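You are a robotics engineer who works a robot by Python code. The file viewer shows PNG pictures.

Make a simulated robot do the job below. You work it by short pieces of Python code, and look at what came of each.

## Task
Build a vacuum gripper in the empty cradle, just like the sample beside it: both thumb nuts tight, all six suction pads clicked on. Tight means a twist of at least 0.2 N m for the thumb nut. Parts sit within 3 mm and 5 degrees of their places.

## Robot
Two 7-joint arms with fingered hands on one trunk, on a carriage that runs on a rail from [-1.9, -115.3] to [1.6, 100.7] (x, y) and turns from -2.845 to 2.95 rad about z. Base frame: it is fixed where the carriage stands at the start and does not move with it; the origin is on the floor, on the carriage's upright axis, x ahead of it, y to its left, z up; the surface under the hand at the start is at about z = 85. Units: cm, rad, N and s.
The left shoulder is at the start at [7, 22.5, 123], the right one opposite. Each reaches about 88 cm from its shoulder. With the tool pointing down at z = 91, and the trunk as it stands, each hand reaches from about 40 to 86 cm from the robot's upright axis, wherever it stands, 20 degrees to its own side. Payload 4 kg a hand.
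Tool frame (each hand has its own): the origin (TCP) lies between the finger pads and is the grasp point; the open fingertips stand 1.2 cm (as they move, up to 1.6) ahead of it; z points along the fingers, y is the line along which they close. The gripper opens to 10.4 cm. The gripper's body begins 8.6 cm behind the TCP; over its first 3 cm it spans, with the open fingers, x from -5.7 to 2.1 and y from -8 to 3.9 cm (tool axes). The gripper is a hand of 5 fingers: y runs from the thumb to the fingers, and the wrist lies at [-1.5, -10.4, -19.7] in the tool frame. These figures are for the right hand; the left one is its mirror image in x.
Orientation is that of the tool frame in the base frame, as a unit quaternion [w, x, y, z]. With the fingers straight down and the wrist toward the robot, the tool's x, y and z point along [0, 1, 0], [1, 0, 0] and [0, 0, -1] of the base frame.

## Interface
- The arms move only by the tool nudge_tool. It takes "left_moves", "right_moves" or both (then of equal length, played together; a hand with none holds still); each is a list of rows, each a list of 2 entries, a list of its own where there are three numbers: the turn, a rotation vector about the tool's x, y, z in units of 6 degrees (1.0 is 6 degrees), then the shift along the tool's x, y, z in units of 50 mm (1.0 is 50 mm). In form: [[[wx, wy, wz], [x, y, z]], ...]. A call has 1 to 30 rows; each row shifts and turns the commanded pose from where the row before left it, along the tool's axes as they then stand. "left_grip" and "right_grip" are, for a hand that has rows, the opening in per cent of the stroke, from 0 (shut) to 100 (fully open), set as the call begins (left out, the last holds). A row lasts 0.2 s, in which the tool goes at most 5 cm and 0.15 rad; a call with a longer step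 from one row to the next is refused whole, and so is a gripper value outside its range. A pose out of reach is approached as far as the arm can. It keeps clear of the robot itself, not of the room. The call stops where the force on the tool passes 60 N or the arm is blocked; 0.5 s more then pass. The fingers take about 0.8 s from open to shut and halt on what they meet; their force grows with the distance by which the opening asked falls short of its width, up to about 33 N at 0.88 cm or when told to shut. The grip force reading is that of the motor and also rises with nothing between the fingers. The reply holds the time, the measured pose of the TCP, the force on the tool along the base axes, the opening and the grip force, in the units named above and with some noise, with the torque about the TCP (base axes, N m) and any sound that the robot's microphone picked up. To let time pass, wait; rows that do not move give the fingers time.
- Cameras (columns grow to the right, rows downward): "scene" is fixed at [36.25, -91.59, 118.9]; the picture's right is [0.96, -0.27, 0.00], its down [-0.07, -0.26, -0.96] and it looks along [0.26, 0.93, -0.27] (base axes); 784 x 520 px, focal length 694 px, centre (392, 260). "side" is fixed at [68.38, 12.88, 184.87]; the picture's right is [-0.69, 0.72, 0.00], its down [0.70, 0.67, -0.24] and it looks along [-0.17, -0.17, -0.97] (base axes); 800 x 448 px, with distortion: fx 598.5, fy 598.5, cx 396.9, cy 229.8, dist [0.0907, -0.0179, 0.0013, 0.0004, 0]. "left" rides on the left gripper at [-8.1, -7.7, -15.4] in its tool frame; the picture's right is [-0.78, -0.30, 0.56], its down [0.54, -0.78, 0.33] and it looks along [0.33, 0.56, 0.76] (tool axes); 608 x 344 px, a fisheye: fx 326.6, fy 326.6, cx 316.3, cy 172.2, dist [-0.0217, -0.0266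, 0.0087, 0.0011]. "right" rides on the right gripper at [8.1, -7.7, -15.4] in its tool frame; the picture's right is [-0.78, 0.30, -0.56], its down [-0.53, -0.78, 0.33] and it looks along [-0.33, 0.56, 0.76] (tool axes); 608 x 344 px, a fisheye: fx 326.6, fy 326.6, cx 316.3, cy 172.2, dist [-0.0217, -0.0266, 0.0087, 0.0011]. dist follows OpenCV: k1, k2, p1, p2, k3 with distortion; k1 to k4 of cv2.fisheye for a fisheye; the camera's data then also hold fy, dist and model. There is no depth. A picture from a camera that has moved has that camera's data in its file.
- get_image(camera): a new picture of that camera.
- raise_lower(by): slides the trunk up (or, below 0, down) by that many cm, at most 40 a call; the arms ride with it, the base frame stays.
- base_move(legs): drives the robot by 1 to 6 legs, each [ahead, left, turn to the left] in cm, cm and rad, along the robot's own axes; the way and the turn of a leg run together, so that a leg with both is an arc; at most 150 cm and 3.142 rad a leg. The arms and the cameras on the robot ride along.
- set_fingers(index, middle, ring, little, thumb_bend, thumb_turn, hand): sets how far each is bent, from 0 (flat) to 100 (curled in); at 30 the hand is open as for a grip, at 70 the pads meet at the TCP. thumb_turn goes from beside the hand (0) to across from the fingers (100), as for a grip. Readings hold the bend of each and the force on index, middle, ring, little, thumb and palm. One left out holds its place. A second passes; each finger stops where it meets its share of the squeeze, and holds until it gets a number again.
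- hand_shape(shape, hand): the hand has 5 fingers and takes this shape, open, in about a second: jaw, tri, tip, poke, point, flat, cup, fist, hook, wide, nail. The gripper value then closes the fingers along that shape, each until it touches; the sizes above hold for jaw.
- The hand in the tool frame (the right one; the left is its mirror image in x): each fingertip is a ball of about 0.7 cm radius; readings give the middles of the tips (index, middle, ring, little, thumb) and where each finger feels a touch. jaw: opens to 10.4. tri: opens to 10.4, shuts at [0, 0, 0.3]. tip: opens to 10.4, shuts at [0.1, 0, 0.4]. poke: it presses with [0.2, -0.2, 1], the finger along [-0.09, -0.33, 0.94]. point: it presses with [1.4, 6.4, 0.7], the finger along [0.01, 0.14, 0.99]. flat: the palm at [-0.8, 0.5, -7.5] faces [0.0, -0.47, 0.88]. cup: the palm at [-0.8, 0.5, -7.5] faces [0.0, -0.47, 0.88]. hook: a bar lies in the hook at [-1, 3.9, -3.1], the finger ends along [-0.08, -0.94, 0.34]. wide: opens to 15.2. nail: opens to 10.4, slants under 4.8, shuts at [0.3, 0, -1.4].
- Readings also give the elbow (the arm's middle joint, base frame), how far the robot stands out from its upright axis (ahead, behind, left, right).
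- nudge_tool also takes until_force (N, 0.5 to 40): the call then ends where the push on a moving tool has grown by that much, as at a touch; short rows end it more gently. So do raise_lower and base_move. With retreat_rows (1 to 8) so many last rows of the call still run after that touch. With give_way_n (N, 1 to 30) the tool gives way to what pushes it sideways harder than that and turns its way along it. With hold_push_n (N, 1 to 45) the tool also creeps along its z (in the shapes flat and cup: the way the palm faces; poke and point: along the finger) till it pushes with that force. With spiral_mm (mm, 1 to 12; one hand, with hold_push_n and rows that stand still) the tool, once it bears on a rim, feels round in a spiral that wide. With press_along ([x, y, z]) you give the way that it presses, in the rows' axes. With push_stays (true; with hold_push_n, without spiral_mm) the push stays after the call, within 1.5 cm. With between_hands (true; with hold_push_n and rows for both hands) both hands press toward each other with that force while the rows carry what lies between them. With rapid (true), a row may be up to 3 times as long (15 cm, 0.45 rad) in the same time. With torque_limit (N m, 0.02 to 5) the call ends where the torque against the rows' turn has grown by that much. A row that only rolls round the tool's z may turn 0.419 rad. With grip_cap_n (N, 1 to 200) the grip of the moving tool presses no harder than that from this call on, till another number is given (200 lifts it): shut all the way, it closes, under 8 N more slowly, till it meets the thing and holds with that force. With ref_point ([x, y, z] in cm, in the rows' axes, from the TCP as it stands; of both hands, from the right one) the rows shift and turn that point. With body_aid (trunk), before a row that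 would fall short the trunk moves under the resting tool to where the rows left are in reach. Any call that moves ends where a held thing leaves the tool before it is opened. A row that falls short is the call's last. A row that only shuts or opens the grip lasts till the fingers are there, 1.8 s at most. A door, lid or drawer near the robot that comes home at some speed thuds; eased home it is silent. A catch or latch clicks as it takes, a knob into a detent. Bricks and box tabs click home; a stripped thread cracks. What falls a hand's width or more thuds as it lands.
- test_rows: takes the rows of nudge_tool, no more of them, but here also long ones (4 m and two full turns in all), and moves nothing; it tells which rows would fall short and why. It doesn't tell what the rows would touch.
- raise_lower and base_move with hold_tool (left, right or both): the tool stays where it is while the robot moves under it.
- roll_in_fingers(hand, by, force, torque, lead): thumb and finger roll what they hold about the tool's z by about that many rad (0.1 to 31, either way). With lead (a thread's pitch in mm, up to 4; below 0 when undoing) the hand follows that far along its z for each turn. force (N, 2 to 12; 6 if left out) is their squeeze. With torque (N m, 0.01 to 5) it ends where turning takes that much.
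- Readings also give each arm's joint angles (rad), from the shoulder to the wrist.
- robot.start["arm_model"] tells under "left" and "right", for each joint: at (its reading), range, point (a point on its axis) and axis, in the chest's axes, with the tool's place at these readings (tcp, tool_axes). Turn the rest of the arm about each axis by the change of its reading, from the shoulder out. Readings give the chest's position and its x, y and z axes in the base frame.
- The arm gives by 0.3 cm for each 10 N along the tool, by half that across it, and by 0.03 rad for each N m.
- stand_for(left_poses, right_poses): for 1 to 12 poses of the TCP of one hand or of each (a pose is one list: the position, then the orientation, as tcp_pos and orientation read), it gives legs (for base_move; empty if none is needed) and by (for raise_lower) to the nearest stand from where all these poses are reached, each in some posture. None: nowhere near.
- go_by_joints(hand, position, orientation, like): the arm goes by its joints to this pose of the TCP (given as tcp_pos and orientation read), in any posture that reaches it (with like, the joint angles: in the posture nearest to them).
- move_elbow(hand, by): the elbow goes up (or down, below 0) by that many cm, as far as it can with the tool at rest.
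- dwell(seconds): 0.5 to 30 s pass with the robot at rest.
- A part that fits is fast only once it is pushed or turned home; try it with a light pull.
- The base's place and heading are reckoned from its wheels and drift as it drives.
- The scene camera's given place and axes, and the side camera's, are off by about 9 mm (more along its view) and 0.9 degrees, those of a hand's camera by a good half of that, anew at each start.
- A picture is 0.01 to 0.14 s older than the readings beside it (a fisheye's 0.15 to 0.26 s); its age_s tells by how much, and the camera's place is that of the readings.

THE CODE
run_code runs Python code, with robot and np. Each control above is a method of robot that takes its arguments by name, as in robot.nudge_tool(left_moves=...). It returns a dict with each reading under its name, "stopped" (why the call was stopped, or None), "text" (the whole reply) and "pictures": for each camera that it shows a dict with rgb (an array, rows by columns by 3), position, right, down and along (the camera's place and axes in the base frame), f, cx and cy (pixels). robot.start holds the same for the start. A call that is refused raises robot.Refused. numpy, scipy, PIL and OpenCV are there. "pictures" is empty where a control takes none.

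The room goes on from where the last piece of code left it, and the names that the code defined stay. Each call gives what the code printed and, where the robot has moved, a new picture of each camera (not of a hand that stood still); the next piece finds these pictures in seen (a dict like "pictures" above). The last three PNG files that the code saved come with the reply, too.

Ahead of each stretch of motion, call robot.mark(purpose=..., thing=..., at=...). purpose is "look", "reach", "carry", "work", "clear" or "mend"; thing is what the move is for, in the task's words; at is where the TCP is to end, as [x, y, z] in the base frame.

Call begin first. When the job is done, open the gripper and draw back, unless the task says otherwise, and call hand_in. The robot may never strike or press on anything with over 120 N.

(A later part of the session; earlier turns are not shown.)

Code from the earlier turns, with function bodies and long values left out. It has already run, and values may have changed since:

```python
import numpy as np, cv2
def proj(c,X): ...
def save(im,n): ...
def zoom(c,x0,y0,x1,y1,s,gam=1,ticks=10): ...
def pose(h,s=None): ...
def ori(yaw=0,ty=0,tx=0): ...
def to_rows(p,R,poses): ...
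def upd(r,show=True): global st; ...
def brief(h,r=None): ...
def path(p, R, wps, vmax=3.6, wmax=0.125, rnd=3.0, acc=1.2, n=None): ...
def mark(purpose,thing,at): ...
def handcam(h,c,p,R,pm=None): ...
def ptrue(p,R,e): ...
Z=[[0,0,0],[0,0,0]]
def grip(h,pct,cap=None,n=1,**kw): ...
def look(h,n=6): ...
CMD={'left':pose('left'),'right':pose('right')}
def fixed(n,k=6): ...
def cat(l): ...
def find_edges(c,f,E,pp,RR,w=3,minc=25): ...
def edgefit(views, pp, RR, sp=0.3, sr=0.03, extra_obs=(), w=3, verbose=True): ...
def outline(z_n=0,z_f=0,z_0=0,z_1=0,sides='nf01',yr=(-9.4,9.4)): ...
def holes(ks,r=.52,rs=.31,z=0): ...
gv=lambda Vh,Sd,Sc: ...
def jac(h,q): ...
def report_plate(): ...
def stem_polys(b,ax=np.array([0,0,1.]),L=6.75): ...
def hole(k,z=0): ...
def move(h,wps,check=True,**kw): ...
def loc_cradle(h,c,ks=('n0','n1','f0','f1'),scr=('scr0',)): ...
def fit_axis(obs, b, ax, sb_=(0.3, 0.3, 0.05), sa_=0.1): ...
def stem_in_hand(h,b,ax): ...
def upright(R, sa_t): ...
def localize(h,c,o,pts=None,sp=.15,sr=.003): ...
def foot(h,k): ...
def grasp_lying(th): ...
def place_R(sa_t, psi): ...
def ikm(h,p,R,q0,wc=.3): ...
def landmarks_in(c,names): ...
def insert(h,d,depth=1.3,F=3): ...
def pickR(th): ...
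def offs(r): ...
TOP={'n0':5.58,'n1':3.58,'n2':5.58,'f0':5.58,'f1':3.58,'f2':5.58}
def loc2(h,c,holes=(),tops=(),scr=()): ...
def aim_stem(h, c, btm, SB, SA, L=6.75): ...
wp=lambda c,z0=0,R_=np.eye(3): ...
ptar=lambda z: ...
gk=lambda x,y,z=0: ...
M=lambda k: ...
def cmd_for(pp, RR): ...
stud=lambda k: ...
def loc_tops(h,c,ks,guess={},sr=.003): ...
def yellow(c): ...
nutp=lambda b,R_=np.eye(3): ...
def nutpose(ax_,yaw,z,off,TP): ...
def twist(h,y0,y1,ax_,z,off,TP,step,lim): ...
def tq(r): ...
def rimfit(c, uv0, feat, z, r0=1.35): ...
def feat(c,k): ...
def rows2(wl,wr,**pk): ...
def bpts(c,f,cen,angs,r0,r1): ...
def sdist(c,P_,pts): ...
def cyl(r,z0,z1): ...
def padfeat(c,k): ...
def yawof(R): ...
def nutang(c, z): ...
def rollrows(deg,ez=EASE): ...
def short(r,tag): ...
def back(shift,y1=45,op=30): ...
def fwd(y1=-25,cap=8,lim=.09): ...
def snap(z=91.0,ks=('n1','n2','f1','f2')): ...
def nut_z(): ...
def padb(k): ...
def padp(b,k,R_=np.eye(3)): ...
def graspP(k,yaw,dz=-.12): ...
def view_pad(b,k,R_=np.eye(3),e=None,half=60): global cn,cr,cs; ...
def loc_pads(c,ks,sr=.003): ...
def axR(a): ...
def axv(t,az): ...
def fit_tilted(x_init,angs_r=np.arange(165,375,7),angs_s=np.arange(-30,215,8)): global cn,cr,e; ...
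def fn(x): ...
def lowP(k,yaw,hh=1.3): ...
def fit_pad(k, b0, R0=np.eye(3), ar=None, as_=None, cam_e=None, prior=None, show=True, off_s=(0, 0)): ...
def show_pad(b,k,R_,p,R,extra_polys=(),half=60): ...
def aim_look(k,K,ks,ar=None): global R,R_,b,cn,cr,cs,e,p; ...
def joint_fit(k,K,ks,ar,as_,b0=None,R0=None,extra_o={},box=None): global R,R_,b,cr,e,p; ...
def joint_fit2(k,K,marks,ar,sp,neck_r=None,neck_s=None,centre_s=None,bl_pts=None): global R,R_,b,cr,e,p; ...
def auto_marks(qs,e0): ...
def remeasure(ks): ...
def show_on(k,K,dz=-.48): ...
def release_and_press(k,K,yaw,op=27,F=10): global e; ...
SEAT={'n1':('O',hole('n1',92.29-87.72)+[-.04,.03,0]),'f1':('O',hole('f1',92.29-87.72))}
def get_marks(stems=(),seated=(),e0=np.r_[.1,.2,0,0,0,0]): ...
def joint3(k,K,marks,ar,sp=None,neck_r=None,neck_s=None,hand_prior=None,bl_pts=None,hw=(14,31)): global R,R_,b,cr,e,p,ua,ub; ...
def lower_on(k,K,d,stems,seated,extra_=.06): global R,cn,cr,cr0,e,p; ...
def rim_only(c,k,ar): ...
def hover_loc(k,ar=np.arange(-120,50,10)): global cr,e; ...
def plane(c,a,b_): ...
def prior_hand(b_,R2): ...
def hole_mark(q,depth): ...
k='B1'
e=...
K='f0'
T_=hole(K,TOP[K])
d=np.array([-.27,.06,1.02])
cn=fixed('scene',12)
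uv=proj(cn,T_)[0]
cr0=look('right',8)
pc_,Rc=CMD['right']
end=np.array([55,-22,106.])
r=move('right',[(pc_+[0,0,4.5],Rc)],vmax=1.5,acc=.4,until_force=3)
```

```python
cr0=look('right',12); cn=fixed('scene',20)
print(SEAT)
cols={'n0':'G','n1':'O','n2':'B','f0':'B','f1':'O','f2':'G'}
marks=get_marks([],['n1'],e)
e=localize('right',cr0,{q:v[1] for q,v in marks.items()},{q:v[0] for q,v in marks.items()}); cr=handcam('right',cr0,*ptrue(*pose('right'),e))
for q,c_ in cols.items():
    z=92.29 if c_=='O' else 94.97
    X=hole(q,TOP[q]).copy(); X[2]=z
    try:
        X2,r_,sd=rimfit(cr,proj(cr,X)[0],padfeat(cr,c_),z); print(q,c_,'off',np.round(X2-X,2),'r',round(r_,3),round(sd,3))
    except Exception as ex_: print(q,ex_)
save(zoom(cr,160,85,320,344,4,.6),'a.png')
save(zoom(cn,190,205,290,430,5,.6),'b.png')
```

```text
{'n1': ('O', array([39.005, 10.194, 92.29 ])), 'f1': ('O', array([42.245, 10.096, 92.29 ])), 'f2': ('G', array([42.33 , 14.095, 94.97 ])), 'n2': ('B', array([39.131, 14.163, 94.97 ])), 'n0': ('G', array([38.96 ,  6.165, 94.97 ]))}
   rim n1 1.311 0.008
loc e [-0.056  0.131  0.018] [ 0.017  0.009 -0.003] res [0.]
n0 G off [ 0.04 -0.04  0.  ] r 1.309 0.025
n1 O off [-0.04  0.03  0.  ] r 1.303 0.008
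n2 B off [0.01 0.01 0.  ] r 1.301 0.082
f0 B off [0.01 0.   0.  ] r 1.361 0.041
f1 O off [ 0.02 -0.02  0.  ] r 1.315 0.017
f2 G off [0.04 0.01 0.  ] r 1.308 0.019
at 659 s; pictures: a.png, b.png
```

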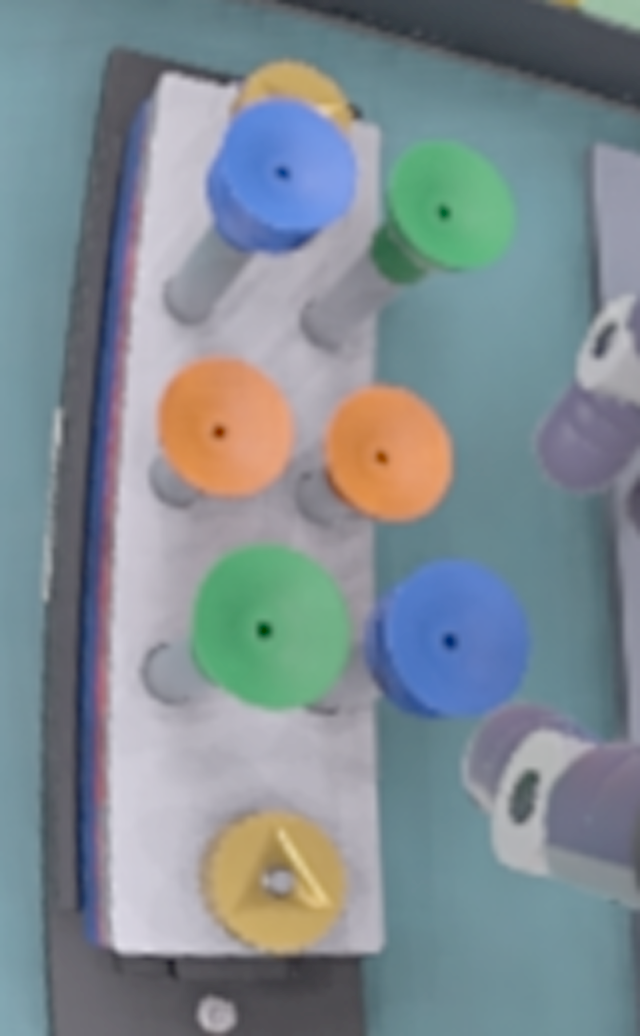

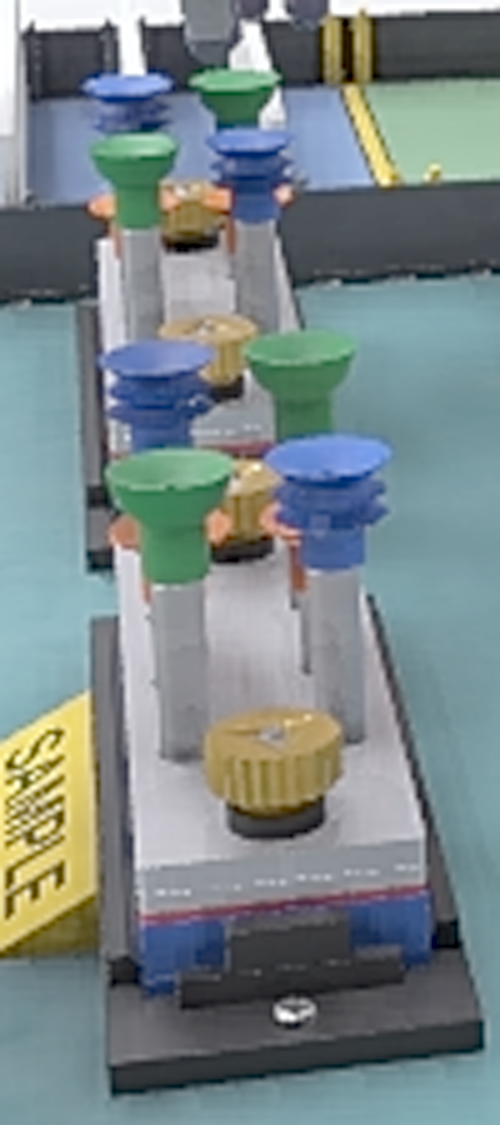

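```python
pc_,Rc=CMD['right']; end=np.array([56,-14,107.]); Re=ori(52)
ps=path(pc_,Rc,[(pc_+[1,-1,4],Rc),(end,Re)],vmax=3.2,wmax=.1,rnd=1.8,acc=.7)
rows=to_rows(pc_,Rc,ps)
t=robot.test_rows(right_moves=rows)['text'].split('\n')[0]; print(t,len(rows))
assert 'every row' in t
mark('clear','vacuum gripper',end)
r=upd(robot.nudge_tool(right_moves=rows,left_moves=[Z]*len(rows),right_grip=100,left_grip=100)); CMD['right']=(end,Re)
brief('right'); brief('left'); print(r.get('stopped'),r.get('heard'))
cs=fixed('side',10); cn=fixed('scene',12)
save(zoom(cs,300,55,575,320,4,.6),'a.png')
save(zoom(cn,180,205,300,430,4,.6),'b.png')
```

```text
every row is in reach 13
right t 662.0 stop: None pos [ 56.2  -13.84 107.07] rot(vs down,deg) [ 0.252 -0.42  52.441] F [0.4, -0.6, 0.4] T [0.01, -0.04, -0.03] w 9.83 gf 0.0
   tips [[0.77, 5.89, 0.27], [-0.8, 5.92, 0.41], [-2.56, -0.76, -5.55], [-3.62, -0.73, -6.13], [-0.05, -5.94, 0.24]] ff [0.1, 0.1, 0.0, 0.1, 0.0, 0.0] q [0.799, 0.602, -0.592, 1.803, 1.11, -1.447, -0.162] chest z 130.45
left t 662.0 stop: None pos [ 49.95  32.96 102.85] rot(vs down,deg) [ -0.081   0.244 -20.523] F [-0.4, 0.0, -0.4] T [0.01, -0.01, 0.02] w 9.69 gf 0.1
   tips [[-0.98, 5.82, 0.29], [0.91, 5.93, 0.41], [2.5, -0.71, -5.56], [3.54, -0.81, -6.09], [-0.03, -5.91, 0.21]] ff [0.0, 0.0, 0.0, 0.0, 0.1, 0.0] q [1.279, 1.395, -1.501, 2.035, 1.187, -0.792, 0.408] chest z 130.45
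None None
at 673 s; pictures: scene, right, left, side, a.png, b.png
```

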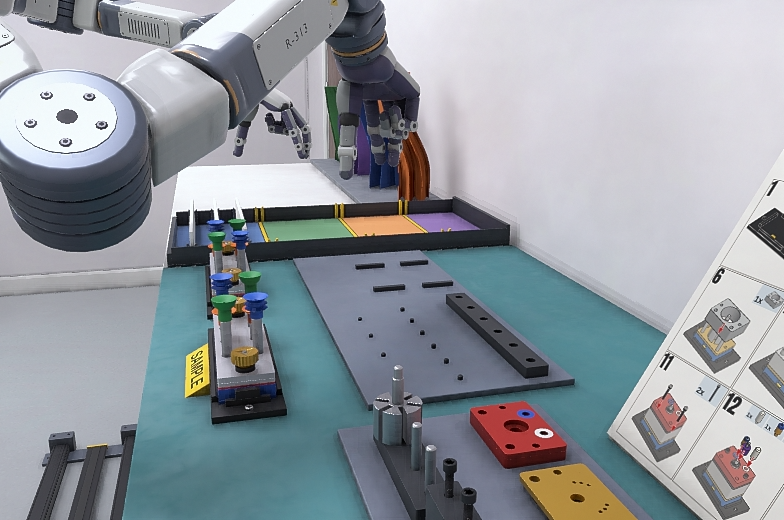

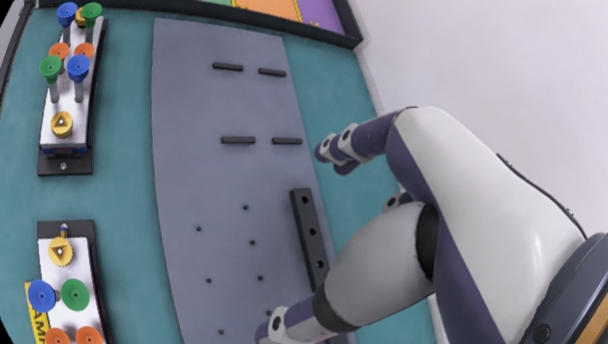

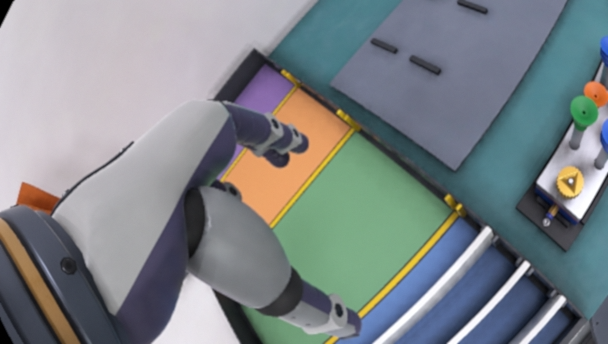

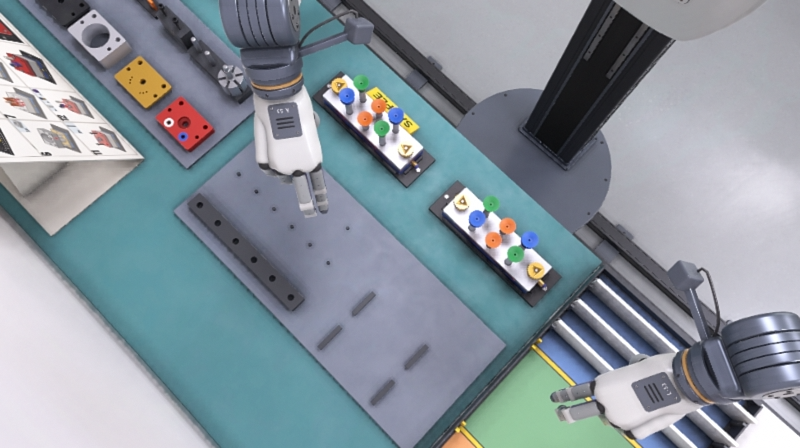

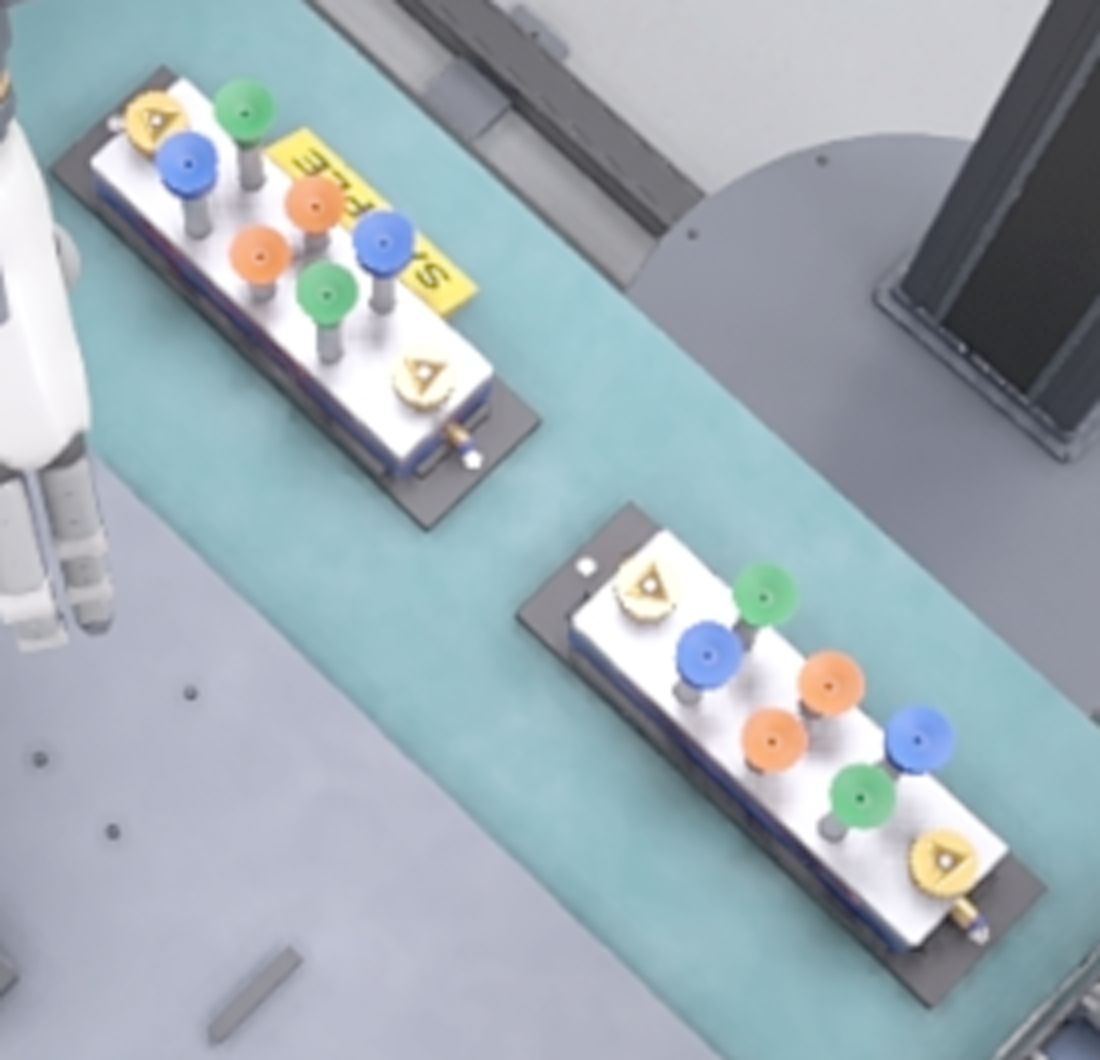

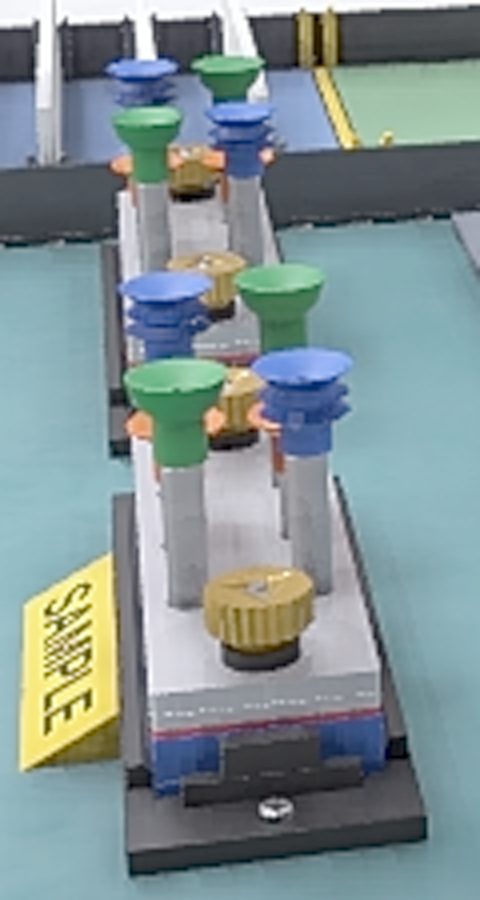

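Request:
hand_in()

```text
Handed in.
```

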